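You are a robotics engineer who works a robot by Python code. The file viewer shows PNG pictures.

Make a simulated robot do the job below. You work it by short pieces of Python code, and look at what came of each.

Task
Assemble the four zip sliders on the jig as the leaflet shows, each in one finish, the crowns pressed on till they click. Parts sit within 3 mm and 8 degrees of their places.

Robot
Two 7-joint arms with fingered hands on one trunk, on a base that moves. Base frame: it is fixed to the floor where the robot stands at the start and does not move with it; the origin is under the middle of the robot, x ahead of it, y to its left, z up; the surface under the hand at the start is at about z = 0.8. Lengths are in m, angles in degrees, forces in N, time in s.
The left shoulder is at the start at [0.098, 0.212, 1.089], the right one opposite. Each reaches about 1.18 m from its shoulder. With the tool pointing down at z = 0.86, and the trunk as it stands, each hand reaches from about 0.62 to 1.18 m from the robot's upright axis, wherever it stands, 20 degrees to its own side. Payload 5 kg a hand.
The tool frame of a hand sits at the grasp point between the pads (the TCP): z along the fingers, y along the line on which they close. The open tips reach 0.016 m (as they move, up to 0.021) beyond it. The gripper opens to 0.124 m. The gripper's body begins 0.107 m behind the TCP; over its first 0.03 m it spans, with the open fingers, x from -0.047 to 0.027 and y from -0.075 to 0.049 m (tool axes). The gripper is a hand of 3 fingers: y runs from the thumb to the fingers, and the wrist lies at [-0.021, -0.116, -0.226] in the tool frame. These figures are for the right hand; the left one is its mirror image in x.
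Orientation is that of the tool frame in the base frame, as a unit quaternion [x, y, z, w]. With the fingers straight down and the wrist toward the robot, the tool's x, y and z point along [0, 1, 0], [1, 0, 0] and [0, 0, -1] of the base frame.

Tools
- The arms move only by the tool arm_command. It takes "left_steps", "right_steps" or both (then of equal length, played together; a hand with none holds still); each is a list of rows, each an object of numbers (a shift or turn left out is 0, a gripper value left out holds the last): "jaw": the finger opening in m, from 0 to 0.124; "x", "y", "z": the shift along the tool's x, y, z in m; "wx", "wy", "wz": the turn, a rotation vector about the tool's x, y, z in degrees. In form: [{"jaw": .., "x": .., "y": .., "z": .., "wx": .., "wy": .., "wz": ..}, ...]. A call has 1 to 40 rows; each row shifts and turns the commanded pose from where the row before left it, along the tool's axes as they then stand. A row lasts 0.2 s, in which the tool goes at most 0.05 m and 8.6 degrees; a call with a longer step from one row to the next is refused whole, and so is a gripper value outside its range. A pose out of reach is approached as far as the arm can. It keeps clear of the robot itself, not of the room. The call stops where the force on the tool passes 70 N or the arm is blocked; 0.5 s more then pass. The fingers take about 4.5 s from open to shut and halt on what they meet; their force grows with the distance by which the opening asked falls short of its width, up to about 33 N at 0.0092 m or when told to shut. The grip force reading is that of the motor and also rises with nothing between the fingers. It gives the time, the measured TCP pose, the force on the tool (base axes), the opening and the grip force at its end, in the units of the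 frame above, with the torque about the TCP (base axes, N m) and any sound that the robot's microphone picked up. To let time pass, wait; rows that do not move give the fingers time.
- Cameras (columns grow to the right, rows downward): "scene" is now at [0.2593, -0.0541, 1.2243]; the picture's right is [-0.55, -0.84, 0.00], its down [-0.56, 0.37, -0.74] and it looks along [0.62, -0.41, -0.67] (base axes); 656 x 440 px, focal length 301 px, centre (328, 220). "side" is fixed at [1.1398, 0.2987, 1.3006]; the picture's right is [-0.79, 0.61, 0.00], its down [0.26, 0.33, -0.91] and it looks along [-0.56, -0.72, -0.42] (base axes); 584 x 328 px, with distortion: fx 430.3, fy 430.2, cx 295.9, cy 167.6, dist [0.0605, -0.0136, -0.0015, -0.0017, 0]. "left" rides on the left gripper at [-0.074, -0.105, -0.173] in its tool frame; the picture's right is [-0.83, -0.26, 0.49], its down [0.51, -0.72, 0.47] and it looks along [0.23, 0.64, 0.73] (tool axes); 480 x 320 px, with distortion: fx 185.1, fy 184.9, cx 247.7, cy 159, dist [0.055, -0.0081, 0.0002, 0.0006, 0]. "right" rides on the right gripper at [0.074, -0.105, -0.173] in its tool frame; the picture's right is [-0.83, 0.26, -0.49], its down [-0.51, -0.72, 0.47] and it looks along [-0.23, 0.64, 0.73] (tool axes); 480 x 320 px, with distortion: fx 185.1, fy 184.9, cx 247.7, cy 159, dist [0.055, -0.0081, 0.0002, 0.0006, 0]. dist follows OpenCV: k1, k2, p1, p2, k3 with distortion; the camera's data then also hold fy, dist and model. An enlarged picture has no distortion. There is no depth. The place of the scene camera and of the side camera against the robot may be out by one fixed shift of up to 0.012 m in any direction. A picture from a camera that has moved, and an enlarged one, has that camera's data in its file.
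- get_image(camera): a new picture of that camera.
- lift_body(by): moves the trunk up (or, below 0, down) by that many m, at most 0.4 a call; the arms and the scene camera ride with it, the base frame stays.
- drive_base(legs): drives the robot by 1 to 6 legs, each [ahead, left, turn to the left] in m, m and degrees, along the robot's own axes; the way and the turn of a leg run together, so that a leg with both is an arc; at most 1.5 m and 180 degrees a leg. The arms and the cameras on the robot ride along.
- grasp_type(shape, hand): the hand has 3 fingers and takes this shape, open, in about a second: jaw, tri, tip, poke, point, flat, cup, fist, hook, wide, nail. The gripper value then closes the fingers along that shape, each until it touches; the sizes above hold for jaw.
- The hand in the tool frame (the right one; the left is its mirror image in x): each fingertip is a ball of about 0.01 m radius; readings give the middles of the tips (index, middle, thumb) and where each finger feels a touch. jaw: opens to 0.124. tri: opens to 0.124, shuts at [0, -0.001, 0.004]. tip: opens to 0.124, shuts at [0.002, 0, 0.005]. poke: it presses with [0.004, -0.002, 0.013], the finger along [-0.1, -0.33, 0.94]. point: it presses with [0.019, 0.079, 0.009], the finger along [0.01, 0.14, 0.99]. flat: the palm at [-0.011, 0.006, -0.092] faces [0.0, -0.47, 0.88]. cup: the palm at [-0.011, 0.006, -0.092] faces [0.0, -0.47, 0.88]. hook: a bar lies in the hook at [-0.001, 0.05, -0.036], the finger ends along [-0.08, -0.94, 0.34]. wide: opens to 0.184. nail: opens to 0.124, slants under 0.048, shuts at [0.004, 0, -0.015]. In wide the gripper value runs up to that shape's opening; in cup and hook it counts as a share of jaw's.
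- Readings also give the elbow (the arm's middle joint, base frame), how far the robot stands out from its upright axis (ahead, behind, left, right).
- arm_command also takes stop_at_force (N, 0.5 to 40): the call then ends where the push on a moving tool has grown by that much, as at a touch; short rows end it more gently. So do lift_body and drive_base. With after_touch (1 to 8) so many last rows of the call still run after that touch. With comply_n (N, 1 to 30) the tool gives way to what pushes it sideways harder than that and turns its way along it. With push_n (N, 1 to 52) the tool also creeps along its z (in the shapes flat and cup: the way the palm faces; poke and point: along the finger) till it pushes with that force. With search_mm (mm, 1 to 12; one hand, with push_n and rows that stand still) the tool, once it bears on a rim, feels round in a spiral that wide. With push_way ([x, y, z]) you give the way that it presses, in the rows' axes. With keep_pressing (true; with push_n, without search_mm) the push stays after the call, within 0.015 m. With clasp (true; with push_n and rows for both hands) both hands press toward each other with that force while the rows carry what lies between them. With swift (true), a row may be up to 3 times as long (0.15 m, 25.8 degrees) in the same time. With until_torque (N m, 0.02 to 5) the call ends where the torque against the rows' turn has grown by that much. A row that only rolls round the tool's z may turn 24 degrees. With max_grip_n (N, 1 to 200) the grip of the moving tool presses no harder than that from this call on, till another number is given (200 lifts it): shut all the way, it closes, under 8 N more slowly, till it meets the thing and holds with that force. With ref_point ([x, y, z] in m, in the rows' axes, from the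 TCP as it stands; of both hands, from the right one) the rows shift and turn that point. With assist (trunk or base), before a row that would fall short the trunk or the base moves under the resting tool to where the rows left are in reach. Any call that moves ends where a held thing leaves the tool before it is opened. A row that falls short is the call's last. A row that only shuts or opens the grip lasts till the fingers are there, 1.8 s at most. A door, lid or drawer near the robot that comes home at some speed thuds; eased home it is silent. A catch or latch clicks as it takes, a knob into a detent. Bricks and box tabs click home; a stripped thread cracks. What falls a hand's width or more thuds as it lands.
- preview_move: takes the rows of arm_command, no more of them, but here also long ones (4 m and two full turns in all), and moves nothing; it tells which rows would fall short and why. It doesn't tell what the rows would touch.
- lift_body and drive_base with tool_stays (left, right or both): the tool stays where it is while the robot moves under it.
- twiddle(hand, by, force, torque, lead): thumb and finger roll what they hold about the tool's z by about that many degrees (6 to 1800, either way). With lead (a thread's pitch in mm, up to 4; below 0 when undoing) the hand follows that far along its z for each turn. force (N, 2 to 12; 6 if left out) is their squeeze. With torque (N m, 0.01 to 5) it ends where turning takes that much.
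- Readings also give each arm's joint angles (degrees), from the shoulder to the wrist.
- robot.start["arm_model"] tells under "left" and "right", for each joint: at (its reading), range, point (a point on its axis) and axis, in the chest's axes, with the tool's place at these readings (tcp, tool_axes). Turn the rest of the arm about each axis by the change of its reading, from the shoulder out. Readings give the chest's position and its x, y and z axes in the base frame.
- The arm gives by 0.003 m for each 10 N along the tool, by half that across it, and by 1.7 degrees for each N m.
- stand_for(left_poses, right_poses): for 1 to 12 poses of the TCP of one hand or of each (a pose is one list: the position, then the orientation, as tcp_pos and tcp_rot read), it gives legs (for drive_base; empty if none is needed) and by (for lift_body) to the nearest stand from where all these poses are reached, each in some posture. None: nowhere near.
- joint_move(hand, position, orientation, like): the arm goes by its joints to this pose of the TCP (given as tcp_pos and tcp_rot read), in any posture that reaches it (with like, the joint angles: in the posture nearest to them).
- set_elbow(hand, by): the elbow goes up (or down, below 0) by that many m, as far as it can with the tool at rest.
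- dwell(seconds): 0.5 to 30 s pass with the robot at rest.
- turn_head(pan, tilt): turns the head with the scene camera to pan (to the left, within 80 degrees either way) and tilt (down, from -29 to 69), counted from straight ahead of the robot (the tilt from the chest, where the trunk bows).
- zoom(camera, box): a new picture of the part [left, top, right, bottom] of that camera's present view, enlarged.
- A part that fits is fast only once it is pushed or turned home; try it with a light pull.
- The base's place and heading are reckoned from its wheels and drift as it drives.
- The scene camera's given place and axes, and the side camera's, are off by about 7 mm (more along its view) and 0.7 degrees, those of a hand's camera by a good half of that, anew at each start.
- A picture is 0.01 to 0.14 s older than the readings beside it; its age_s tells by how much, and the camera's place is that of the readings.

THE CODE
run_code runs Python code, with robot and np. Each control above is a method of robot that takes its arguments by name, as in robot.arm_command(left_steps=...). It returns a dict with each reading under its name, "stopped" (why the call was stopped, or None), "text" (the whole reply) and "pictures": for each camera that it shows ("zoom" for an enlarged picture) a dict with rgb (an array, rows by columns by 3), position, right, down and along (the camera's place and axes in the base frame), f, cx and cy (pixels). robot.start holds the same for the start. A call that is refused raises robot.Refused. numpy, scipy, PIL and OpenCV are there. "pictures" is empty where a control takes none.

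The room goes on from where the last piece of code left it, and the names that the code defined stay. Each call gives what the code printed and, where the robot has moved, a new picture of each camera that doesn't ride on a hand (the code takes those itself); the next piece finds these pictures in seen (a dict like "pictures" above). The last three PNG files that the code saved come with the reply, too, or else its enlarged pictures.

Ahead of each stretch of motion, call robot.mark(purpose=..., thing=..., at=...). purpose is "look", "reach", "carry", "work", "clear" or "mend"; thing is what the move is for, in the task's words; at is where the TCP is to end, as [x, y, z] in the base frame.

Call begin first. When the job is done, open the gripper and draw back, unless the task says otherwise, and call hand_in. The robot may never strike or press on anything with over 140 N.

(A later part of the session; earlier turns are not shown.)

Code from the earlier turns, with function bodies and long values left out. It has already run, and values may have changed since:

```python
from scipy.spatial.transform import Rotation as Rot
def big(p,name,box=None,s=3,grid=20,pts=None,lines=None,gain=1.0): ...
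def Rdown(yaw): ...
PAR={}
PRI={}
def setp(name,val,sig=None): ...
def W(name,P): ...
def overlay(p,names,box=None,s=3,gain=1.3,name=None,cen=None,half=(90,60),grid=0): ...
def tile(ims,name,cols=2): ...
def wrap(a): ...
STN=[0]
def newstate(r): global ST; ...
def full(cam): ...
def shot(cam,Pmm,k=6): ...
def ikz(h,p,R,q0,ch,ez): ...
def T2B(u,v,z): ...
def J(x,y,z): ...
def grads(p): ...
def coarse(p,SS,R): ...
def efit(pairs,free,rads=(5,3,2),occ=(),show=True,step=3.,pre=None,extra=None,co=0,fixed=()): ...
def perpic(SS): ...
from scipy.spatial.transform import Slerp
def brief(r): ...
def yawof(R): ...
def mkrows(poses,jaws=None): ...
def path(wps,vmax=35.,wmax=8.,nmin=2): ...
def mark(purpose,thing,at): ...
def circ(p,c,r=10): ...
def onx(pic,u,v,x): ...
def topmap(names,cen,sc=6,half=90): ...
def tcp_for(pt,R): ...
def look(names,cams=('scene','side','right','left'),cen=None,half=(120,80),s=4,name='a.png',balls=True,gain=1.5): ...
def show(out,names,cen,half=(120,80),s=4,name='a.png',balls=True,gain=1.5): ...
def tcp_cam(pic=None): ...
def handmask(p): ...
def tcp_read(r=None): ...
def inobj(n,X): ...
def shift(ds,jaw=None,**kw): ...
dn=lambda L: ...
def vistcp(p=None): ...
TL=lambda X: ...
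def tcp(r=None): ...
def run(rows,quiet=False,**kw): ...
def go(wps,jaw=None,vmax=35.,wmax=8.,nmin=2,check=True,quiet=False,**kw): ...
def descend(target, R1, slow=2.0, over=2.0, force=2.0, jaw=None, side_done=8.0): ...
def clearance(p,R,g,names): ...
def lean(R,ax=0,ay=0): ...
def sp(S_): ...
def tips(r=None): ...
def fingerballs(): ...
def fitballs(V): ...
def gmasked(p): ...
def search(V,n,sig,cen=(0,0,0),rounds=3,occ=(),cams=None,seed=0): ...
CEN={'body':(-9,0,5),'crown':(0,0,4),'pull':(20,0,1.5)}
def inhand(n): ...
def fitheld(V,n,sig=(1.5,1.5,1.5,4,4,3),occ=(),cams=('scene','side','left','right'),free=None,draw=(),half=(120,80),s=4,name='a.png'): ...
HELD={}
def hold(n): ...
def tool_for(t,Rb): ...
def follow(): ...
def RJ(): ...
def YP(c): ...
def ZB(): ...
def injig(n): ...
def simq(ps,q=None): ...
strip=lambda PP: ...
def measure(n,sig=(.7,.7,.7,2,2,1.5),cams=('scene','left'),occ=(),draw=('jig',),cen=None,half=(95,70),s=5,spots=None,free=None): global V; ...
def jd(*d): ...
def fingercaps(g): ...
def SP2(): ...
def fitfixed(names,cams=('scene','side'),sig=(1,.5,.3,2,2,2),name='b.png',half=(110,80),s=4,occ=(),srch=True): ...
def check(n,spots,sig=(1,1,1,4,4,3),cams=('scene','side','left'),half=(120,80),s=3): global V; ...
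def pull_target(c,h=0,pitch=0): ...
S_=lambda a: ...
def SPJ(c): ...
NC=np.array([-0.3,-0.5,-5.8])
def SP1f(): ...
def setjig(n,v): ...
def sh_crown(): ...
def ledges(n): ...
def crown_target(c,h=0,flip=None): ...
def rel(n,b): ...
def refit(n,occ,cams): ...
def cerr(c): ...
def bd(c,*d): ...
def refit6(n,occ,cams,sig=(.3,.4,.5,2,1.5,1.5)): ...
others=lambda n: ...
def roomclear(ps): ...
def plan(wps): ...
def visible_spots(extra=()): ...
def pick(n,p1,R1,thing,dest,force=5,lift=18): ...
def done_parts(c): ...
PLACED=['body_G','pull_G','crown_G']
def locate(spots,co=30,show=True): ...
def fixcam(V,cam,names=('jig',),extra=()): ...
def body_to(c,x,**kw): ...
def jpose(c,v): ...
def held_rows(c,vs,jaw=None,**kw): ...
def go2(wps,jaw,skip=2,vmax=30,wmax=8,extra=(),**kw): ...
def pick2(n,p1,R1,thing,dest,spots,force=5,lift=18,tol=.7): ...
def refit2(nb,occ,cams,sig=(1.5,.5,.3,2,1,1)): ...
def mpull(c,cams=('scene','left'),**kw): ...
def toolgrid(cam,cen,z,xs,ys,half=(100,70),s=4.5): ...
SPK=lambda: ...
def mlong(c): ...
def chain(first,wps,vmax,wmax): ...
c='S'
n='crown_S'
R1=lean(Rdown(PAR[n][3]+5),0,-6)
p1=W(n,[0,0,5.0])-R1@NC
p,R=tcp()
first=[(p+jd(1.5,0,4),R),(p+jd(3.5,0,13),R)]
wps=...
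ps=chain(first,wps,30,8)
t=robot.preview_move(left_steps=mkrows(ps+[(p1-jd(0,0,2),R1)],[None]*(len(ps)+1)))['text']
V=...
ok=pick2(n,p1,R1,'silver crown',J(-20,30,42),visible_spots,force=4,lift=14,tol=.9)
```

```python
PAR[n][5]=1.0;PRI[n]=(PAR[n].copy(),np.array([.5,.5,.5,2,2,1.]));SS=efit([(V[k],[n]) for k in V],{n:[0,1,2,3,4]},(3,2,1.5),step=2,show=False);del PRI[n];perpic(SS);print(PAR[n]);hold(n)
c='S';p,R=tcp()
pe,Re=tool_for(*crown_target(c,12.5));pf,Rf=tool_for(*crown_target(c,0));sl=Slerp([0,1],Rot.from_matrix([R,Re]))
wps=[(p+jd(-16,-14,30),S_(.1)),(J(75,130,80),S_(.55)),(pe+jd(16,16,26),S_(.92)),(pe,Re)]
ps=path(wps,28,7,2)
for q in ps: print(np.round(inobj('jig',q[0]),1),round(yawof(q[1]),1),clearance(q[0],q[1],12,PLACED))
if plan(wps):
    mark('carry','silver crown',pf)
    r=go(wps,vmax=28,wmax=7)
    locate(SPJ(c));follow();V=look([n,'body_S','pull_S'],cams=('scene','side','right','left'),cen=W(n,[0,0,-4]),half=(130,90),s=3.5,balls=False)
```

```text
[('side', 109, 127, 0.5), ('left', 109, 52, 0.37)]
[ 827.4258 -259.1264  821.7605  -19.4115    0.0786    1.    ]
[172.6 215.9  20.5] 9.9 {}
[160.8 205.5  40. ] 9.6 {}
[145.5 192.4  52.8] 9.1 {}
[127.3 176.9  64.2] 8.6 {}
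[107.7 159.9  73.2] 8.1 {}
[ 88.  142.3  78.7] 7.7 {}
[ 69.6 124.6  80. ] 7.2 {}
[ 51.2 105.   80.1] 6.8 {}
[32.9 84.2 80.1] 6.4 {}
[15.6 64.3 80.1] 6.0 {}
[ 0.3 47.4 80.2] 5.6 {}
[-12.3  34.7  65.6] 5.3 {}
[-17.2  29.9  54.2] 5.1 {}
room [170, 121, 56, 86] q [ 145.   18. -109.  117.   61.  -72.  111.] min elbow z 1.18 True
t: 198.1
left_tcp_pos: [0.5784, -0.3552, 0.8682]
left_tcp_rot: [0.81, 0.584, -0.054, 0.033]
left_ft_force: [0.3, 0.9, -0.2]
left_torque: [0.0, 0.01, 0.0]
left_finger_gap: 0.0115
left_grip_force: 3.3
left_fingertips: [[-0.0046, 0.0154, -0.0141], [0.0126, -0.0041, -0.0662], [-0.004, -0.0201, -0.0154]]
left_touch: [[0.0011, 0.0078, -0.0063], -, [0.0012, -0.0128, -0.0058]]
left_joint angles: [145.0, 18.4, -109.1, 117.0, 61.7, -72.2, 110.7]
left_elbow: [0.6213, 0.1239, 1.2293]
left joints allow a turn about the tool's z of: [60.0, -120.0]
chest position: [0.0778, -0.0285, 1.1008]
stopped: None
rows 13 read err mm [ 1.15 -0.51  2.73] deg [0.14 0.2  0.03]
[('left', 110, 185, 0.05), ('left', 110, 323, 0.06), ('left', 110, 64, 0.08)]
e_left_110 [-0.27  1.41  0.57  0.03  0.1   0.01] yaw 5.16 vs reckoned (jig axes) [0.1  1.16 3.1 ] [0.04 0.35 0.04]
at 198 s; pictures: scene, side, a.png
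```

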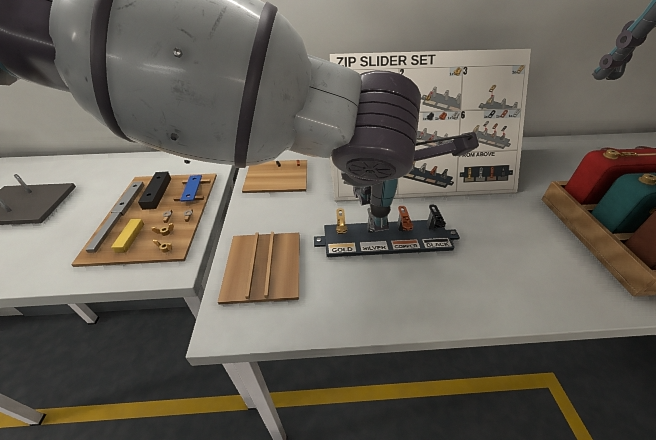

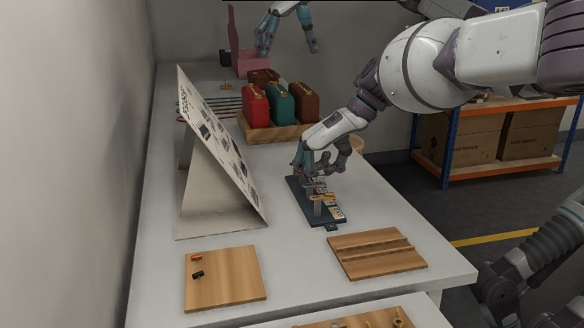

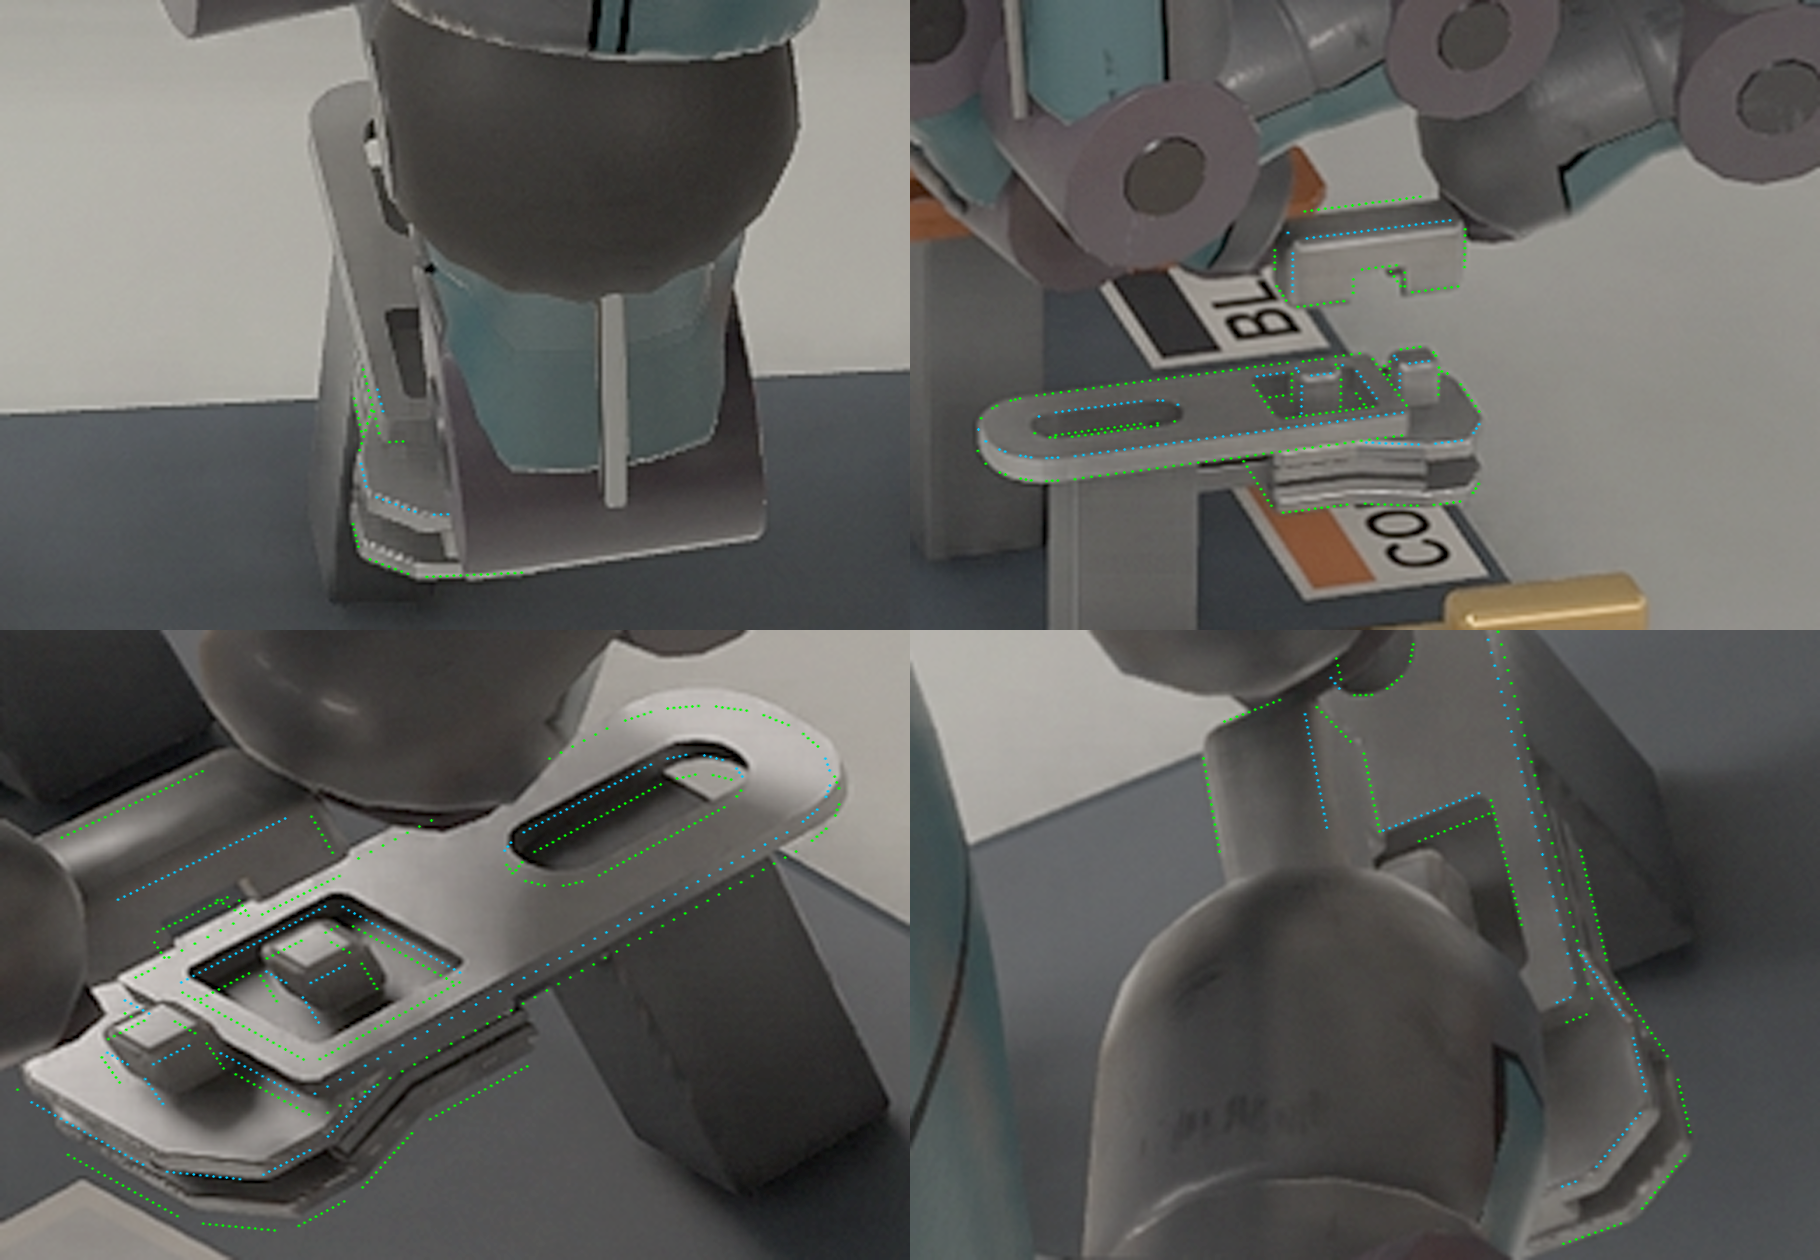

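```python
ER=[np.zeros(6)]
def fixright(V,c,radii=(8,5,3,2,1.5)):
    k='e_right_%d'%STN[0];setp(k,[0]*6,[1.5,1.5,1.5,.2,.2,.2]);PAR[k][:]=ER[0]
    PP=[(V['right'],['jig','pull_'+c])]
    for cc in RSP[c]:
        q=shot('right',cc,4);q['balls']=fingerballs();PP.append((q,['jig']))
    SS=efit(PP,{k:None},radii,co=15,show=False,occ=PLACED+([HELD['n']] if HELD else []));print(k,np.round(PAR[k],2),end=' ');perpic(SS);ER[0]=PAR[k].copy();return PP
RSP={'S':[J(-15,-20,15),J(-15,-80,15)],'C':[J(-15,-80,15)],'K':[J(-15,-90,10)]}
PP=fixright(V,c)
tile([overlay(q,['jig','pull_S','body_S'],(0,0,q['rgb'].shape[1],q['rgb'].shape[0]),2,1.5) for q,_ in PP]+[big(full('right'),None,s=2,grid=0)],'a.png')
```

```text
e_right_110 [ 0.48 -0.51 -1.35  0.1   0.13  0.05] [('right', 110, 478, 0.25), ('right', 110, 420, 0.08), ('right', 110, 339, 0.09)]
at 198 s; pictures: a.png
```

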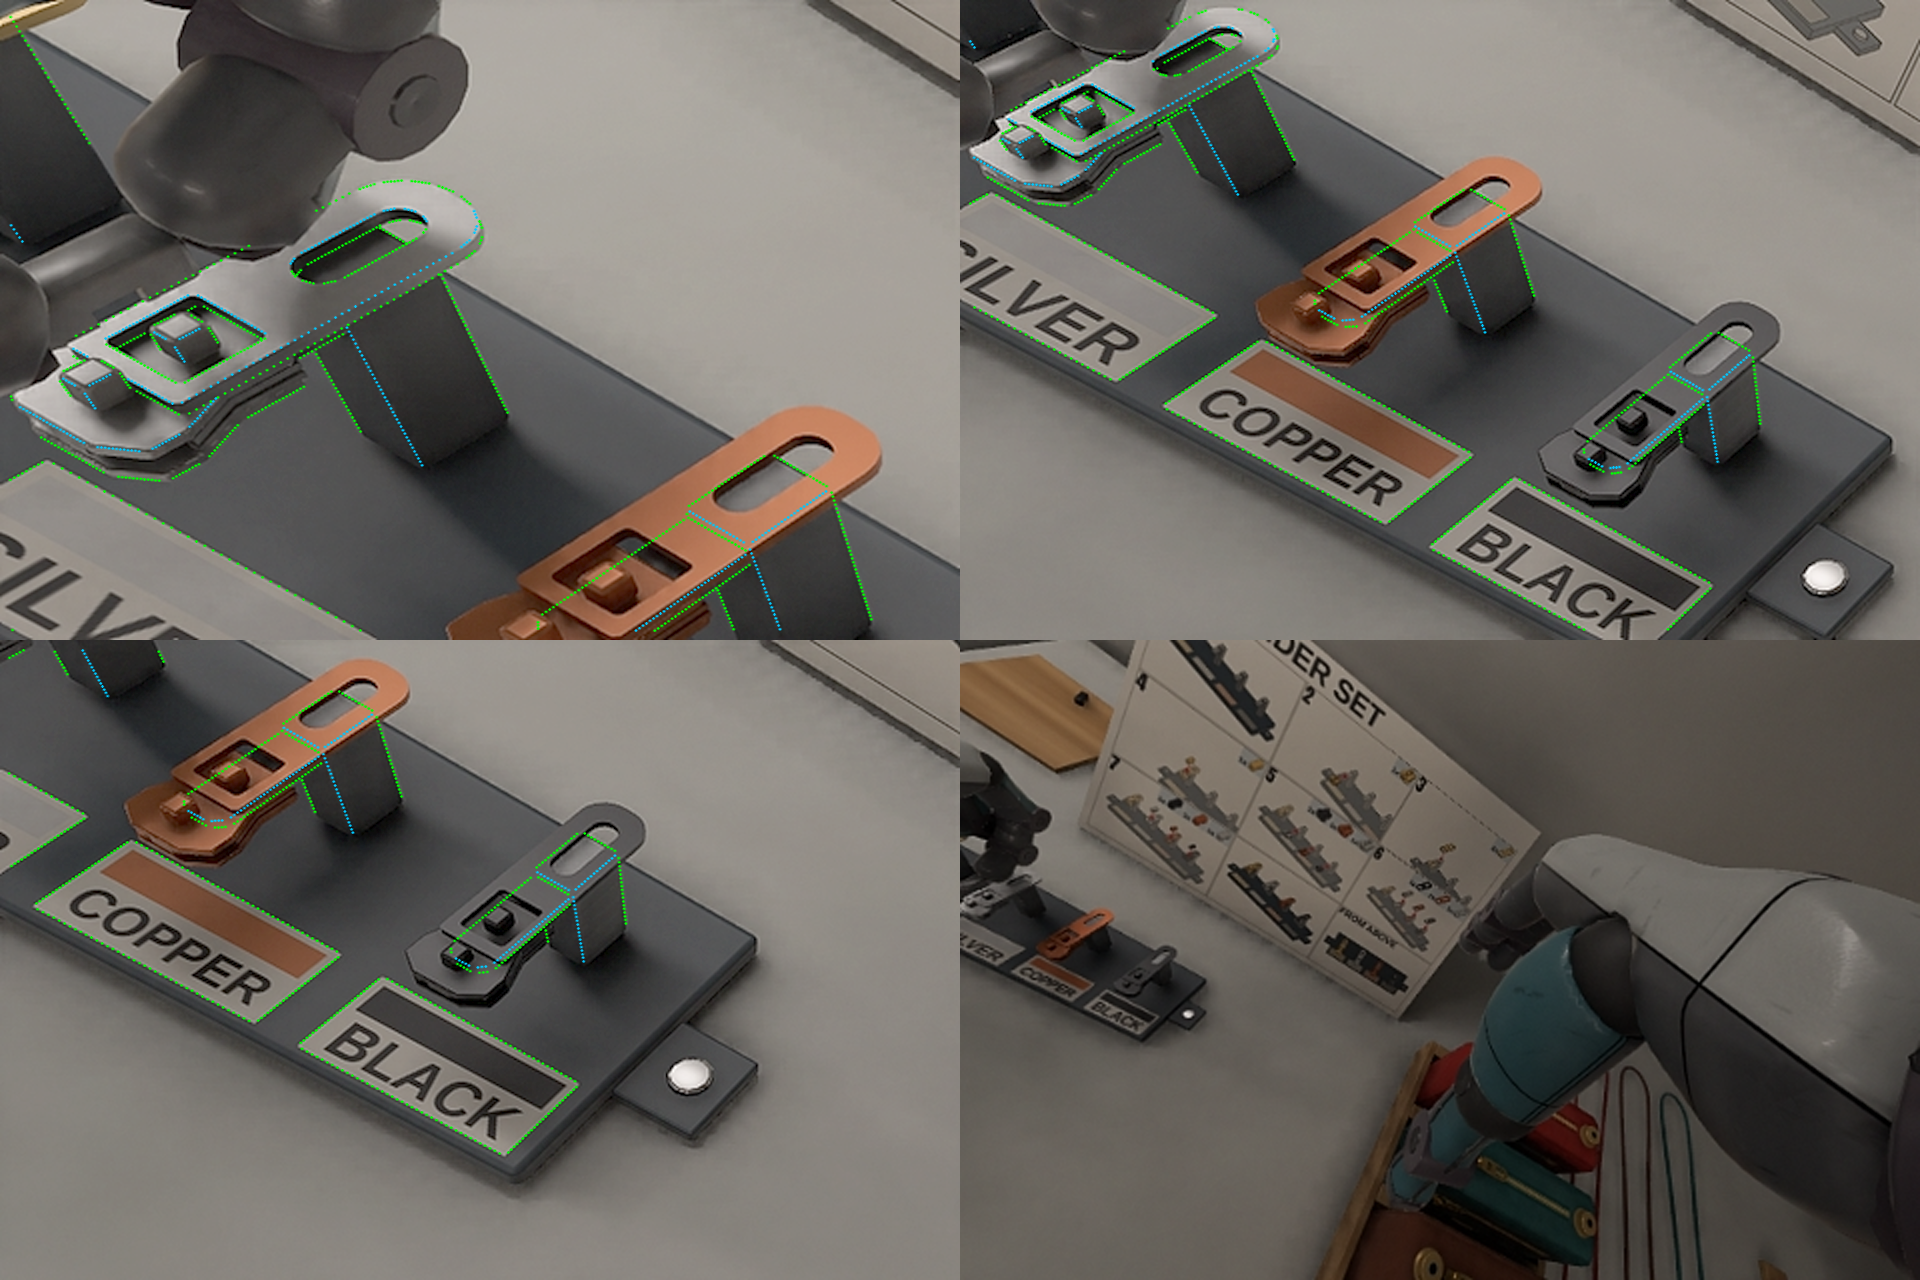

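```python
def fitsub(n,occ,cams,free,sig,radii=(2,1.5)):
    PRI[n]=(PAR[n].copy(),np.array(sig,float));SS=efit([(V[k],[n]) for k in cams],{n:free},radii,occ=['jig']+occ,step=2,show=False);del PRI[n];print(n,np.round(injig(n),2),end=' ');perpic(SS)
def mcrown(c,sig=(.5,.5,.5,1.5,1.5,2),cams=('side','right','left'),bodyfree=[0,1,3],pull=True,held=True,bsig=None):
    global V
    n='crown_'+c;b='body_'+c;pl='pull_'+c
    locate(SPJ(c))
    if held:follow()
    cc=W(n,[0,0,0]);V={}
    for k in cams:
        V[k]=shot(k,cc);V[k]['balls']=fingerballs()
        if k=='left':handmask(V[k])
        elif k=='right':fixright(V,c,(6,3,2,1.5))
        else:fixcam(V,k)
    search(V,n,sig,CEN['crown'],occ=['jig',b,pl]);fitsub(n,[b,pl],cams,None,[.5,.5,.5,2,2,2])
    if bsig:search(V,b,bsig,CEN['body'],occ=['jig',n,pl])
    fitsub(b,[n,pl],cams,bodyfree,[.5,.5,.3,1.5,1.5,1.5],(3,2,1.5))
    if pull:fitsub(pl,[n,b],cams,None,[.5,.5,.3,1.5,1.5,1.5],(4,2,1.5))
    if held:hold(n);print('inhand',np.round(HELD['t'],2),np.round(Rot.from_matrix(HELD['R']).as_euler('ZYX',degrees=True),1))
    e=cerr(c);print('bar vs body',np.round(rel(pl,b),2))
    ims=[]
    show(V,[n,b,pl],W(n,[0,0,0]),(100,70),4.5,balls=False);return e
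e=mcrown(c,sig=(.6,.6,.6,2,2,3))
```

```text
[('left', 110, 186, 0.05), ('left', 110, 323, 0.06), ('left', 110, 67, 0.08)]
e_left_110 [-0.26  1.41  0.57  0.03  0.1   0.01] yaw 5.16 vs reckoned (jig axes) [0. 0. 0.] [-0.  0.  0.]
e_side_110 [ 0.01  0.08 -0.05 -0.    0.    0.  ] [('side', 110, 354, 0.21)]
e_right_110 [ 0.18 -0.32 -1.39  0.08  0.09  0.05] [('right', 110, 458, 0.25), ('right', 110, 422, 0.07), ('right', 110, 344, 0.07)]
crown_S [-19.63   1.64  57.47  -0.04  -0.03   1.55] [('side', 110, 96, 0.51), ('right', 110, 101, 0.31), ('left', 110, 51, 0.34)]
body_S [-8.07 -0.12 34.55 -0.79  0.3  -0.3 ] [('side', 110, 101, 0.31), ('right', 110, 194, 0.53), ('left', 110, 95, 0.39)]
pull_S [-22.91   0.09  42.35   0.14   0.13   0.3 ] [('side', 110, 237, 0.15), ('right', 110, 366, 0.31), ('left', 110, 162, 0.26)]
inhand [ 0.76 -2.45 -0.28] [  95.2    0.1 -171.2]
CROWN vs SEAT [ 0.3   1.48 15.18  0.75 -0.33  1.85]
bar vs body [-14.88  -0.04   7.72   0.93  -0.18   0.6 ]
at 198 s; pictures: a.png
```

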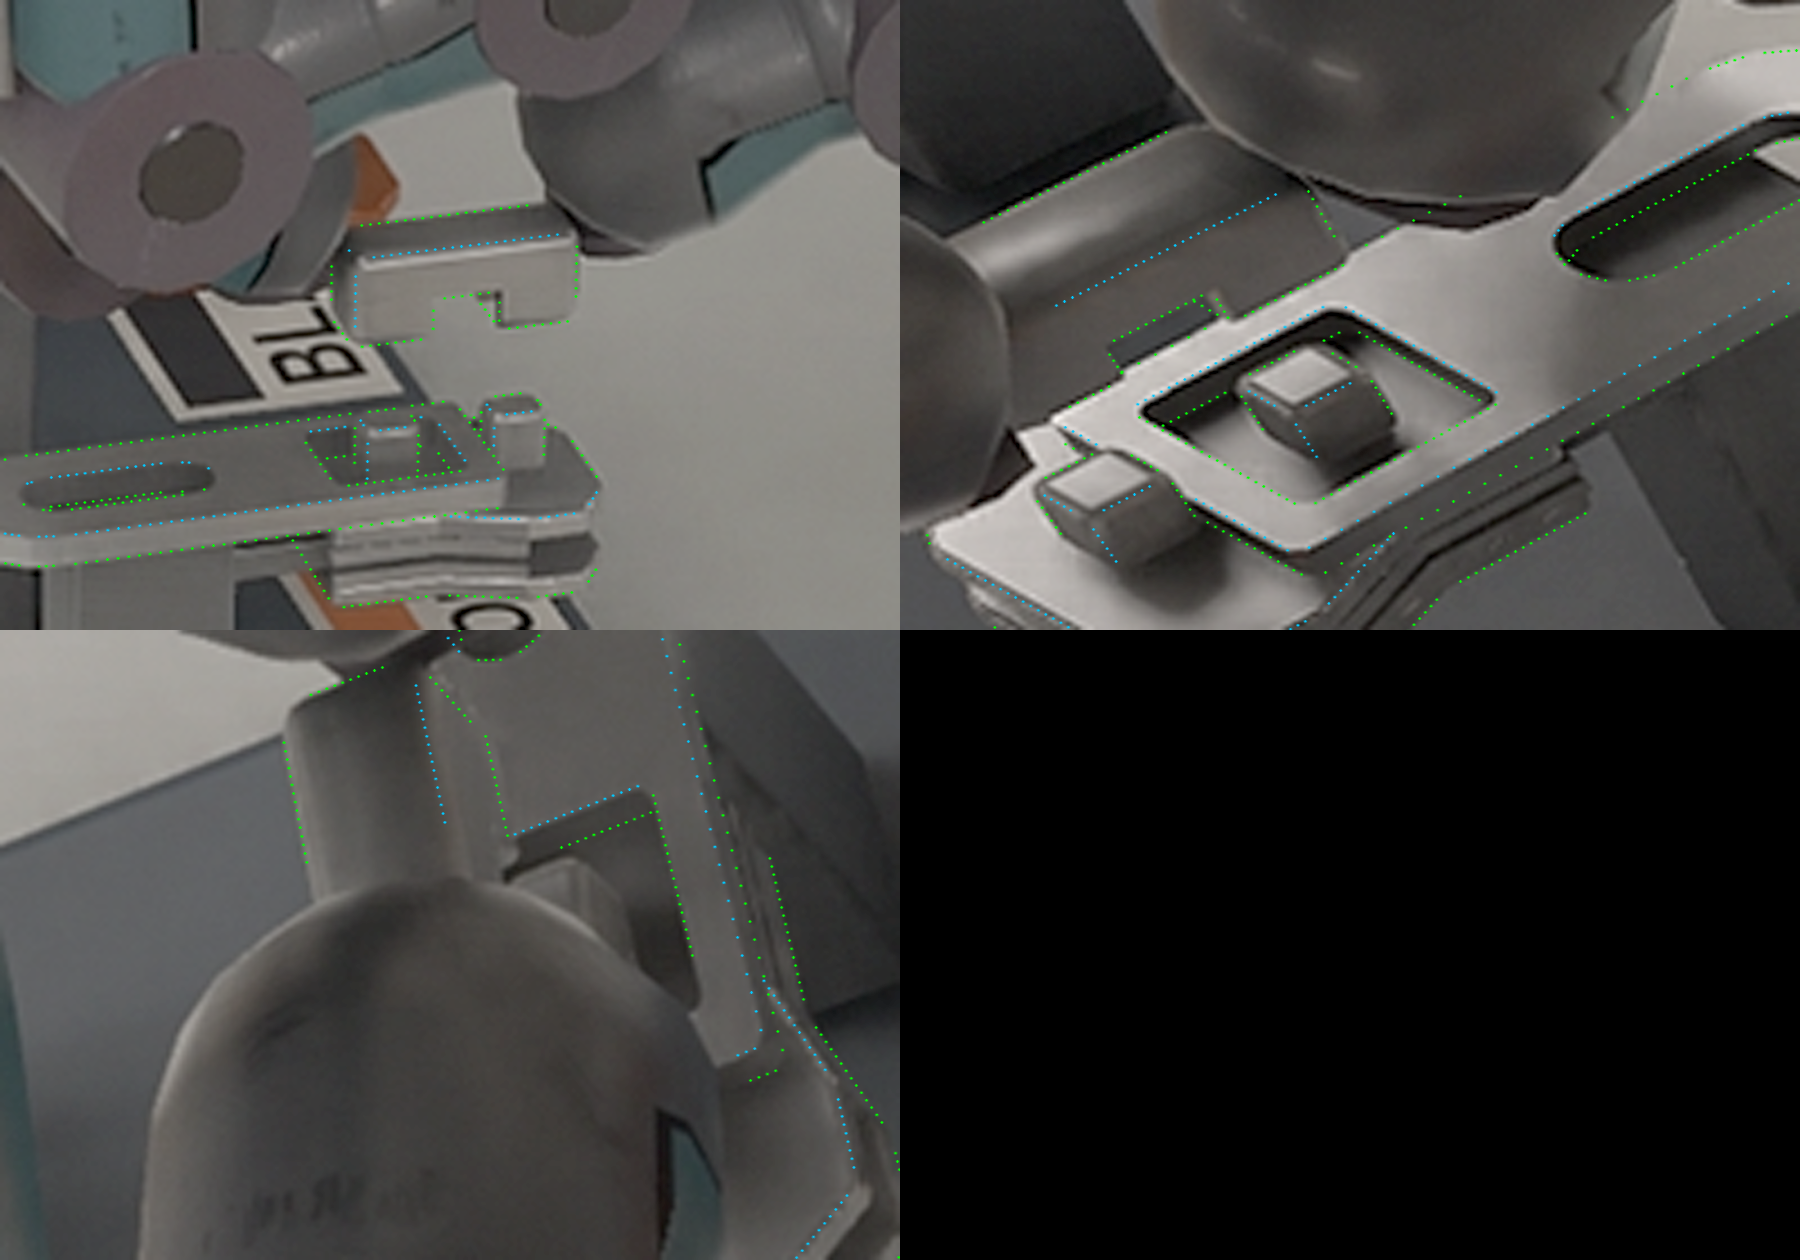

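```python
def crown_to(c,hs,dx=0,dy=0,**kw):
    p,R=tcp();ps=[]
    for h in hs:
        t,Rb=crown_target(c,h);ps.append(tool_for(t+Rb@[dx,dy,0],Rb))
    return run(mkrows(ps,[None]*len(ps)),**kw)
r=crown_to(c,[11,7.5],dx=-.15,stop_at_force=3,quiet=True);e=mcrown(c)
```

```text
[('left', 111, 182, 0.07), ('left', 111, 324, 0.07), ('left', 111, 53, 0.09)]
e_left_111 [-0.13  1.3   0.99  0.06  0.08 -0.05] yaw 4.27 vs reckoned (jig axes) [-1.26 -0.42 -0.32] [-0.22  0.17 -0.1 ]
e_side_111 [ 0.    0.09  0.02 -0.    0.01  0.01] [('side', 111, 364, 0.19)]
e_right_111 [ 0.19 -0.67 -1.13  0.11  0.11  0.04] [('right', 111, 405, 0.19), ('right', 111, 416, 0.08), ('right', 111, 347, 0.07)]
crown_S [-21.25  -0.67  49.63  -1.59  -0.24  -2.94] [('side', 111, 93, 0.4), ('right', 111, 97, 0.24), ('left', 111, 59, 0.73)]
body_S [-8.09 -0.09 34.55 -0.65  0.3  -0.3 ] [('side', 111, 94, 0.28), ('right', 111, 116, 0.22), ('left', 111, 55, 0.28)]
pull_S [-22.92   0.09  42.38   0.12   0.19   0.13] [('side', 111, 217, 0.13), ('right', 111, 222, 0.27), ('left', 111, 90, 0.25)]
inhand [ 0.35 -2.34 -0.37] [  96.     0.6 -173.6]
CROWN vs SEAT [-1.24 -0.8   7.32 -0.95 -0.53 -2.64]
bar vs body [-14.87  -0.03   7.75   0.77  -0.12   0.43]
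at 199 s; pictures: scene, side, a.png
```

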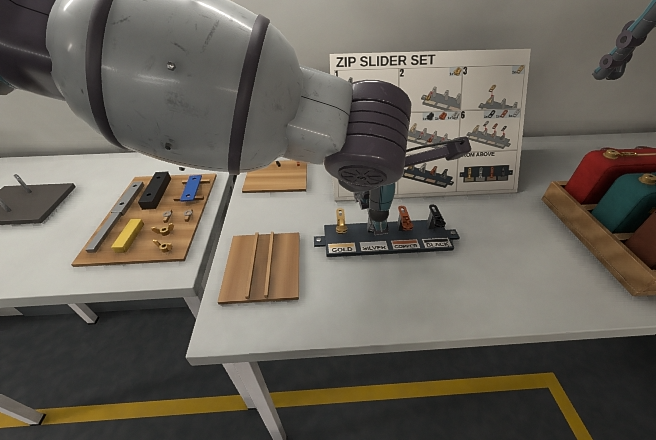

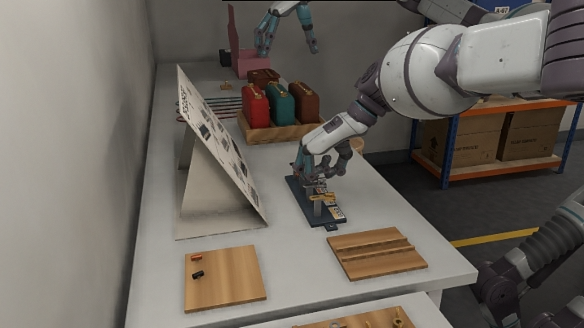

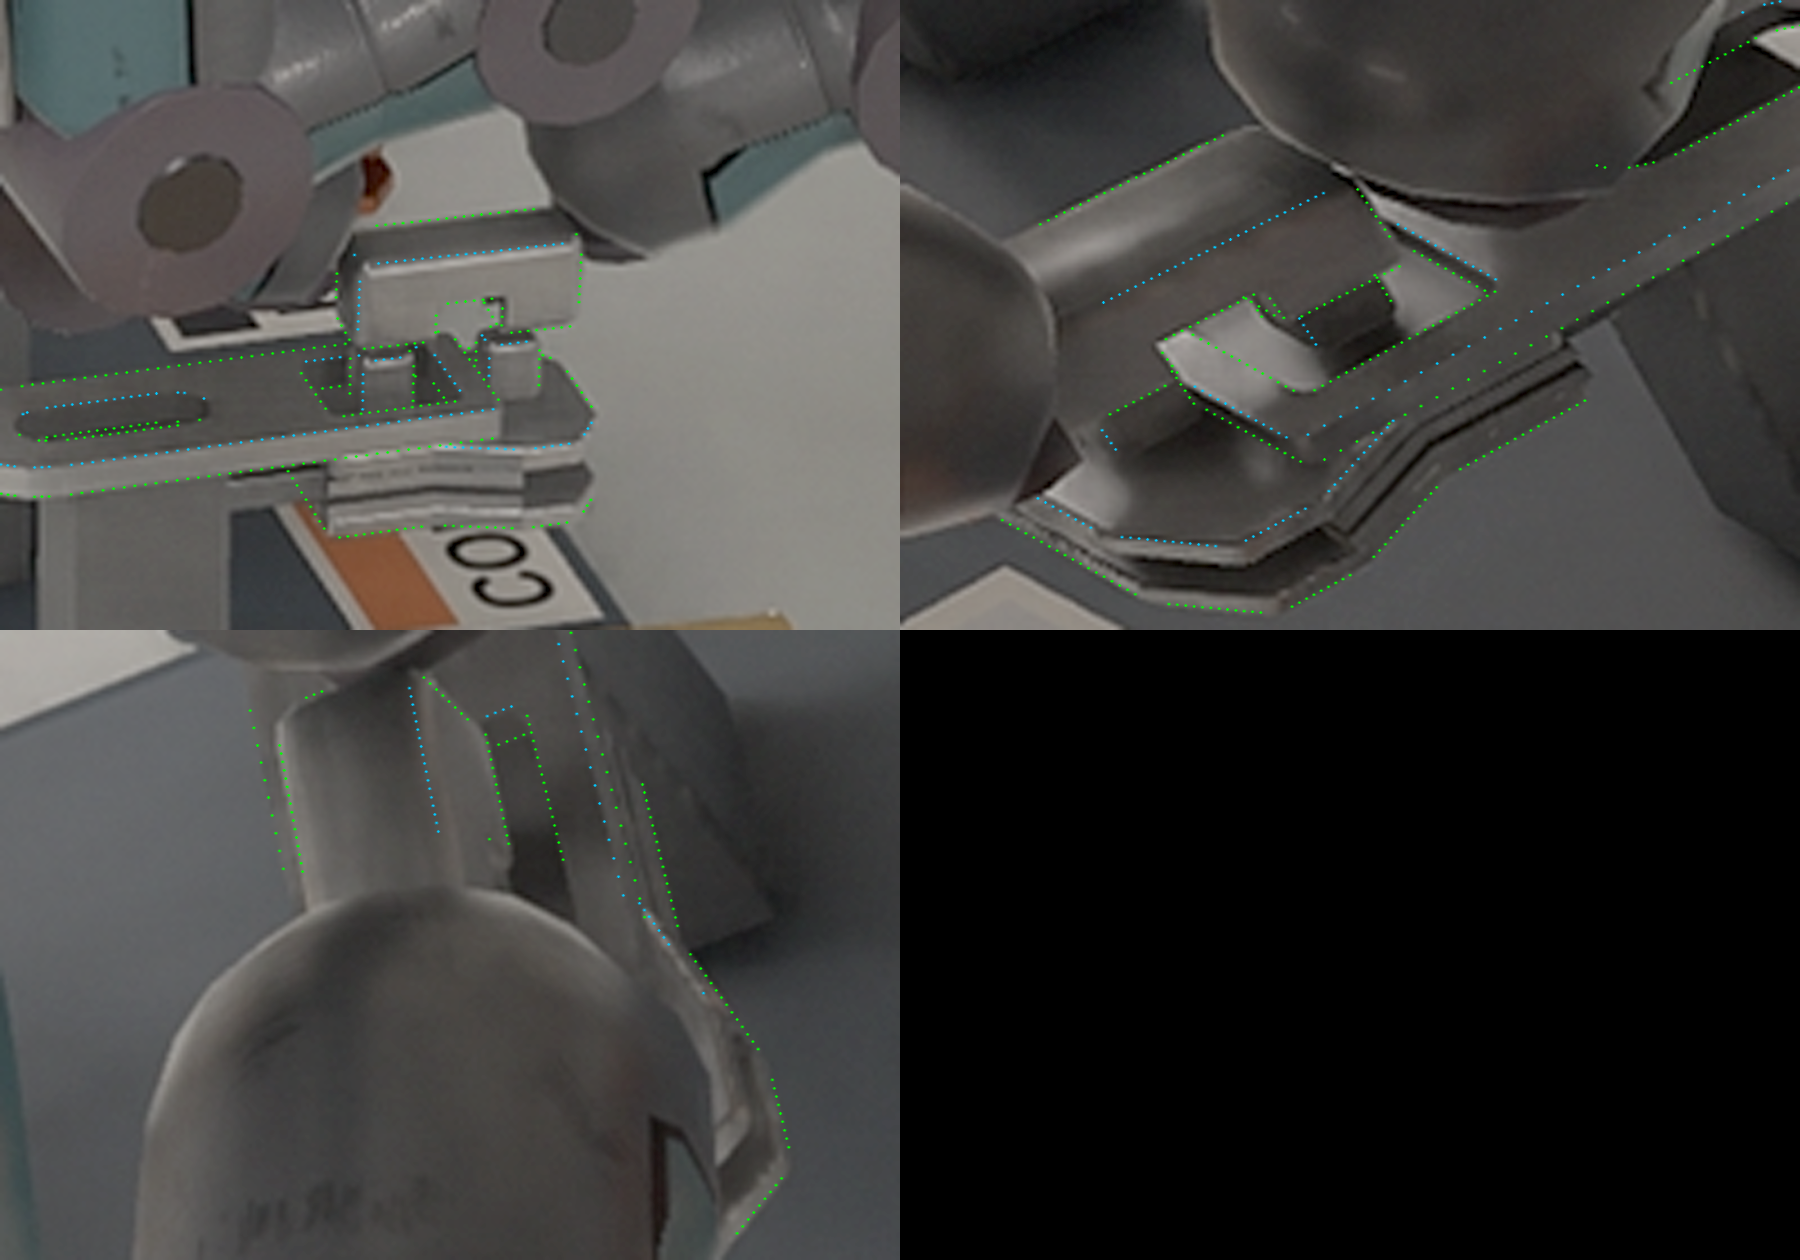

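```python
r=shift([bd(c,.95,.65,-.45)],quiet=True);e=mcrown(c)
```

```text
[('left', 112, 187, 0.05), ('left', 112, 333, 0.05), ('left', 112, 50, 0.11)]
e_left_112 [-1.19  1.16  0.16  0.01  0.19  0.06] yaw 4.29 vs reckoned (jig axes) [0.36 0.27 0.47] [-0.    0.09  0.02]
e_side_112 [-0.01  0.08  0.02 -0.01  0.01  0.01] [('side', 112, 360, 0.18)]
e_right_112 [ 0.37 -0.46 -1.3   0.09  0.11  0.06] [('right', 112, 385, 0.24), ('right', 112, 424, 0.08), ('right', 112, 346, 0.08)]
crown_S [-20.1    0.23  49.68  -1.42   0.19  -3.2 ] [('side', 112, 91, 0.46), ('right', 112, 99, 0.31), ('left', 112, 59, 0.62)]
body_S [-8.05 -0.09 34.55 -0.89  0.3  -0.3 ] [('side', 112, 88, 0.28), ('right', 112, 131, 0.26), ('left', 112, 73, 0.5)]
pull_S [-22.88   0.15  42.32   0.06   0.15   0.27] [('side', 112, 234, 0.15), ('right', 112, 220, 0.19), ('left', 112, 99, 0.27)]
inhand [ 0.35 -2.5  -0.4 ] [  95.7    0.3 -173.9]
CROWN vs SEAT [-0.13  0.06  7.39 -0.53 -0.11 -2.9 ]
bar vs body [-14.87  -0.03   7.7    0.95  -0.15   0.57]
at 200 s; pictures: scene, side, a.png
```

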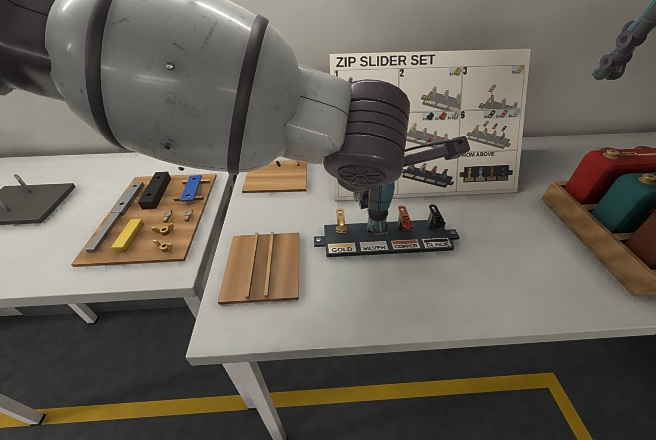

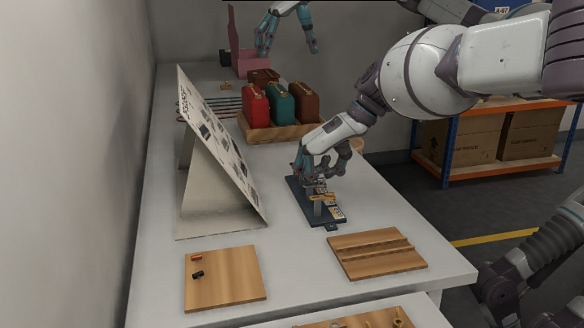

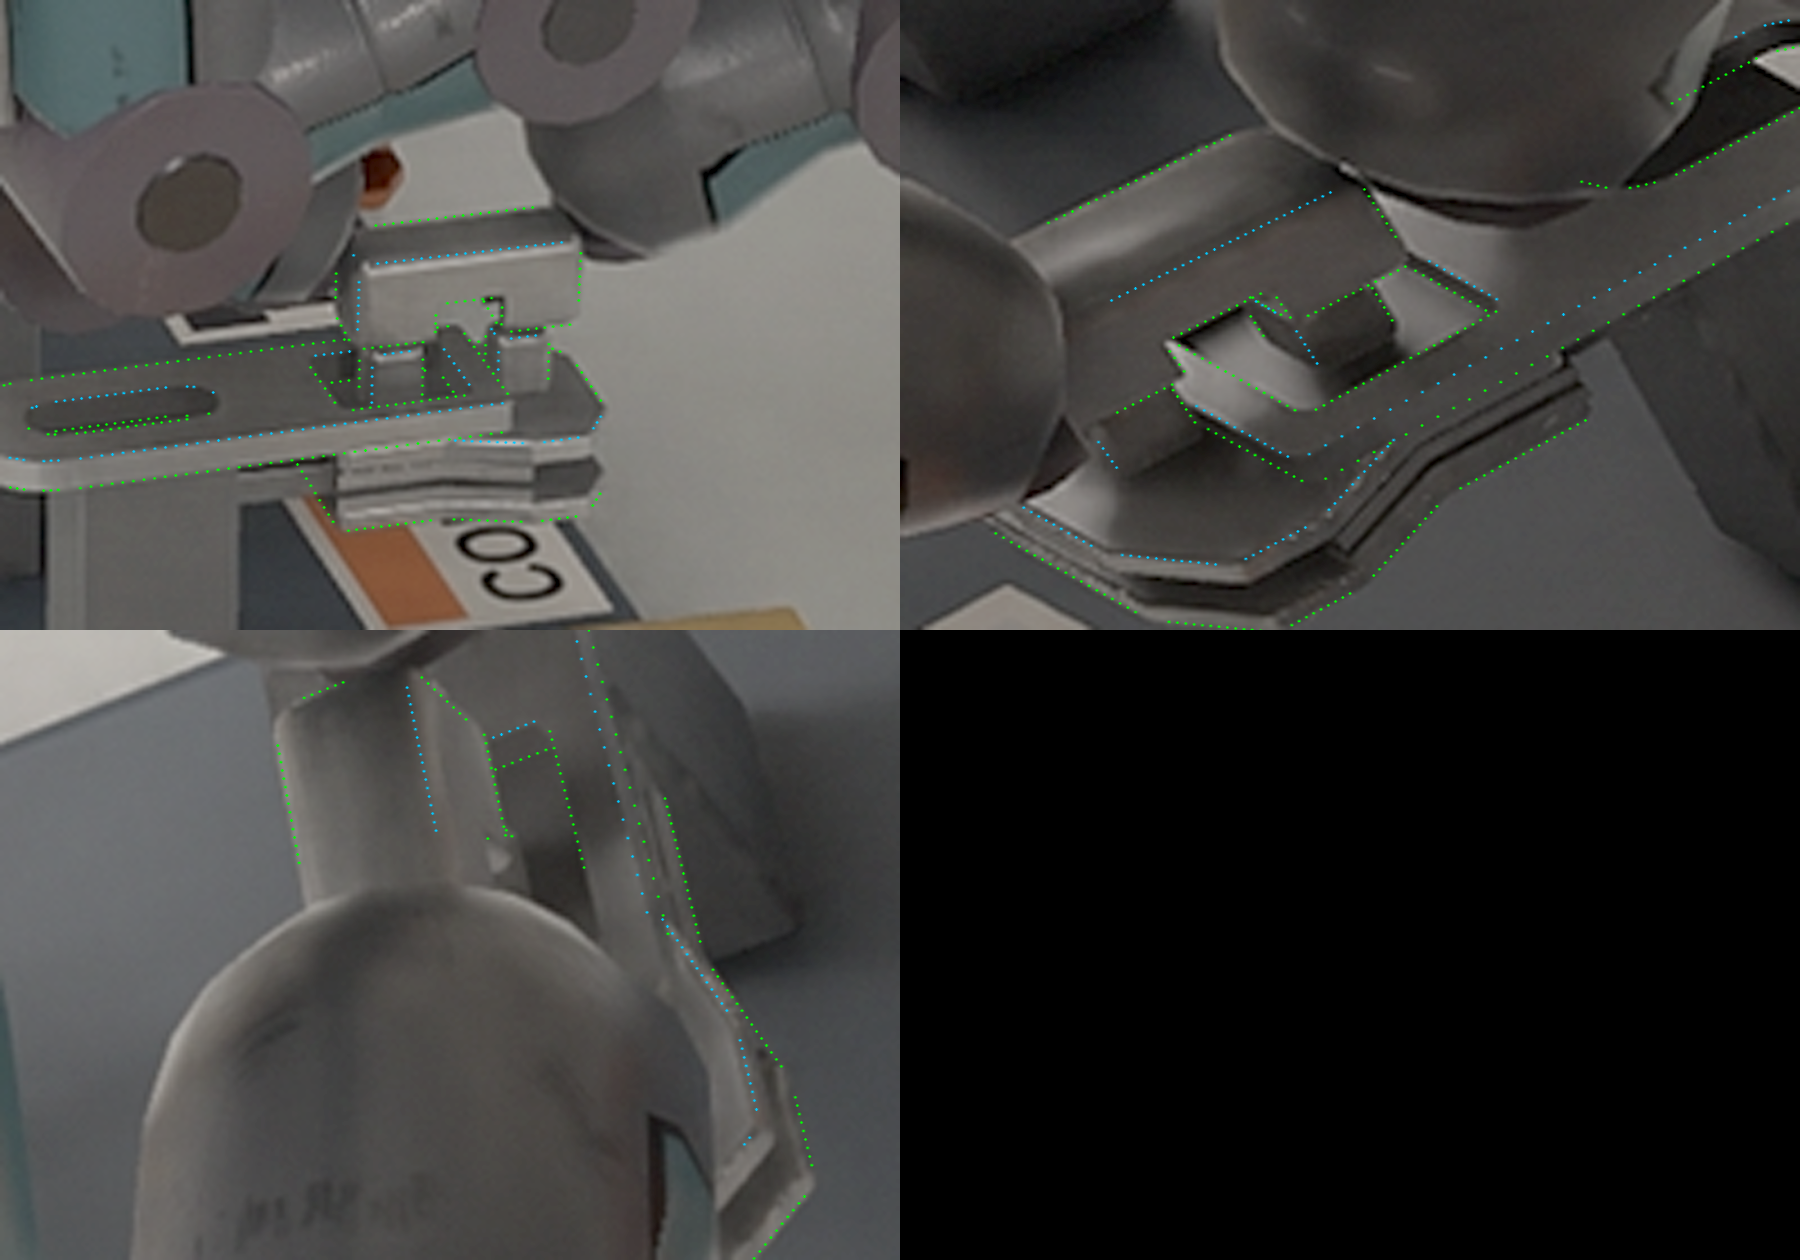

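```python
mark('work','silver crown',tool_for(*crown_target(c,0))[0])
r=shift([[0,0,-.8]]*4,stop_at_force=3);e=mcrown(c)
```

```text
t: 200.7
left_tcp_pos: [0.5782, -0.3563, 0.8561]
left_tcp_rot: [0.812, 0.578, -0.073, 0.037]
left_ft_force: [-0.4, 0.8, -0.7]
left_torque: [-0.01, 0.02, -0.04]
left_finger_gap: 0.0115
left_grip_force: 3.9
left_fingertips: [[-0.0046, 0.0154, -0.0141], [0.0126, -0.0041, -0.0662], [-0.004, -0.0201, -0.0154]]
left_touch: [[0.0015, 0.007, -0.0062], -, [0.0027, -0.0119, -0.0063]]
left_joint angles: [143.9, 19.3, -109.7, 117.3, 60.3, -69.7, 111.2]
left_elbow: [0.6258, 0.1311, 1.2205]
left joints allow a turn about the tool's z of: [60.0, -120.0]
chest position: [0.0778, -0.0287, 1.1007]
stopped: None
[('left', 113, 182, 0.06), ('left', 113, 326, 0.06), ('left', 113, 41, 0.06)]
e_left_113 [0.22 2.19 0.22 0.07 0.06 0.11] yaw 4.31 vs reckoned (jig axes) [-0.04  0.1  -0.27] [0.08 0.   0.02]
e_side_113 [-0.01  0.08  0.02 -0.    0.01  0.01] [('side', 113, 352, 0.18)]
e_right_113 [ 0.57 -0.44 -0.92  0.09  0.15  0.03] [('right', 113, 385, 0.19), ('right', 113, 421, 0.08), ('right', 113, 345, 0.07)]
crown_S [-19.97   0.34  46.21  -1.89  -0.66  -3.48] [('side', 113, 90, 0.57), ('right', 113, 93, 0.18), ('left', 113, 54, 0.48)]
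body_S [-8.11 -0.07 34.55 -0.74  0.3  -0.3 ] [('side', 113, 60, 0.45), ('right', 113, 108, 0.13), ('left', 113, 66, 0.33)]
pull_S [-22.93  -0.04  42.42   0.19   0.19  -0.77] [('side', 113, 213, 0.18), ('right', 113, 192, 0.27), ('left', 113, 81, 0.2)]
inhand [ 0.35 -2.33 -0.41] [  96.4    1.1 -174.2]
CROWN vs SEAT [ 0.07  0.19  3.92 -1.15 -0.96 -3.18]
bar vs body [-14.86  -0.21   7.8    0.93  -0.12  -0.47]
at 201 s; pictures: scene, side, a.png
```

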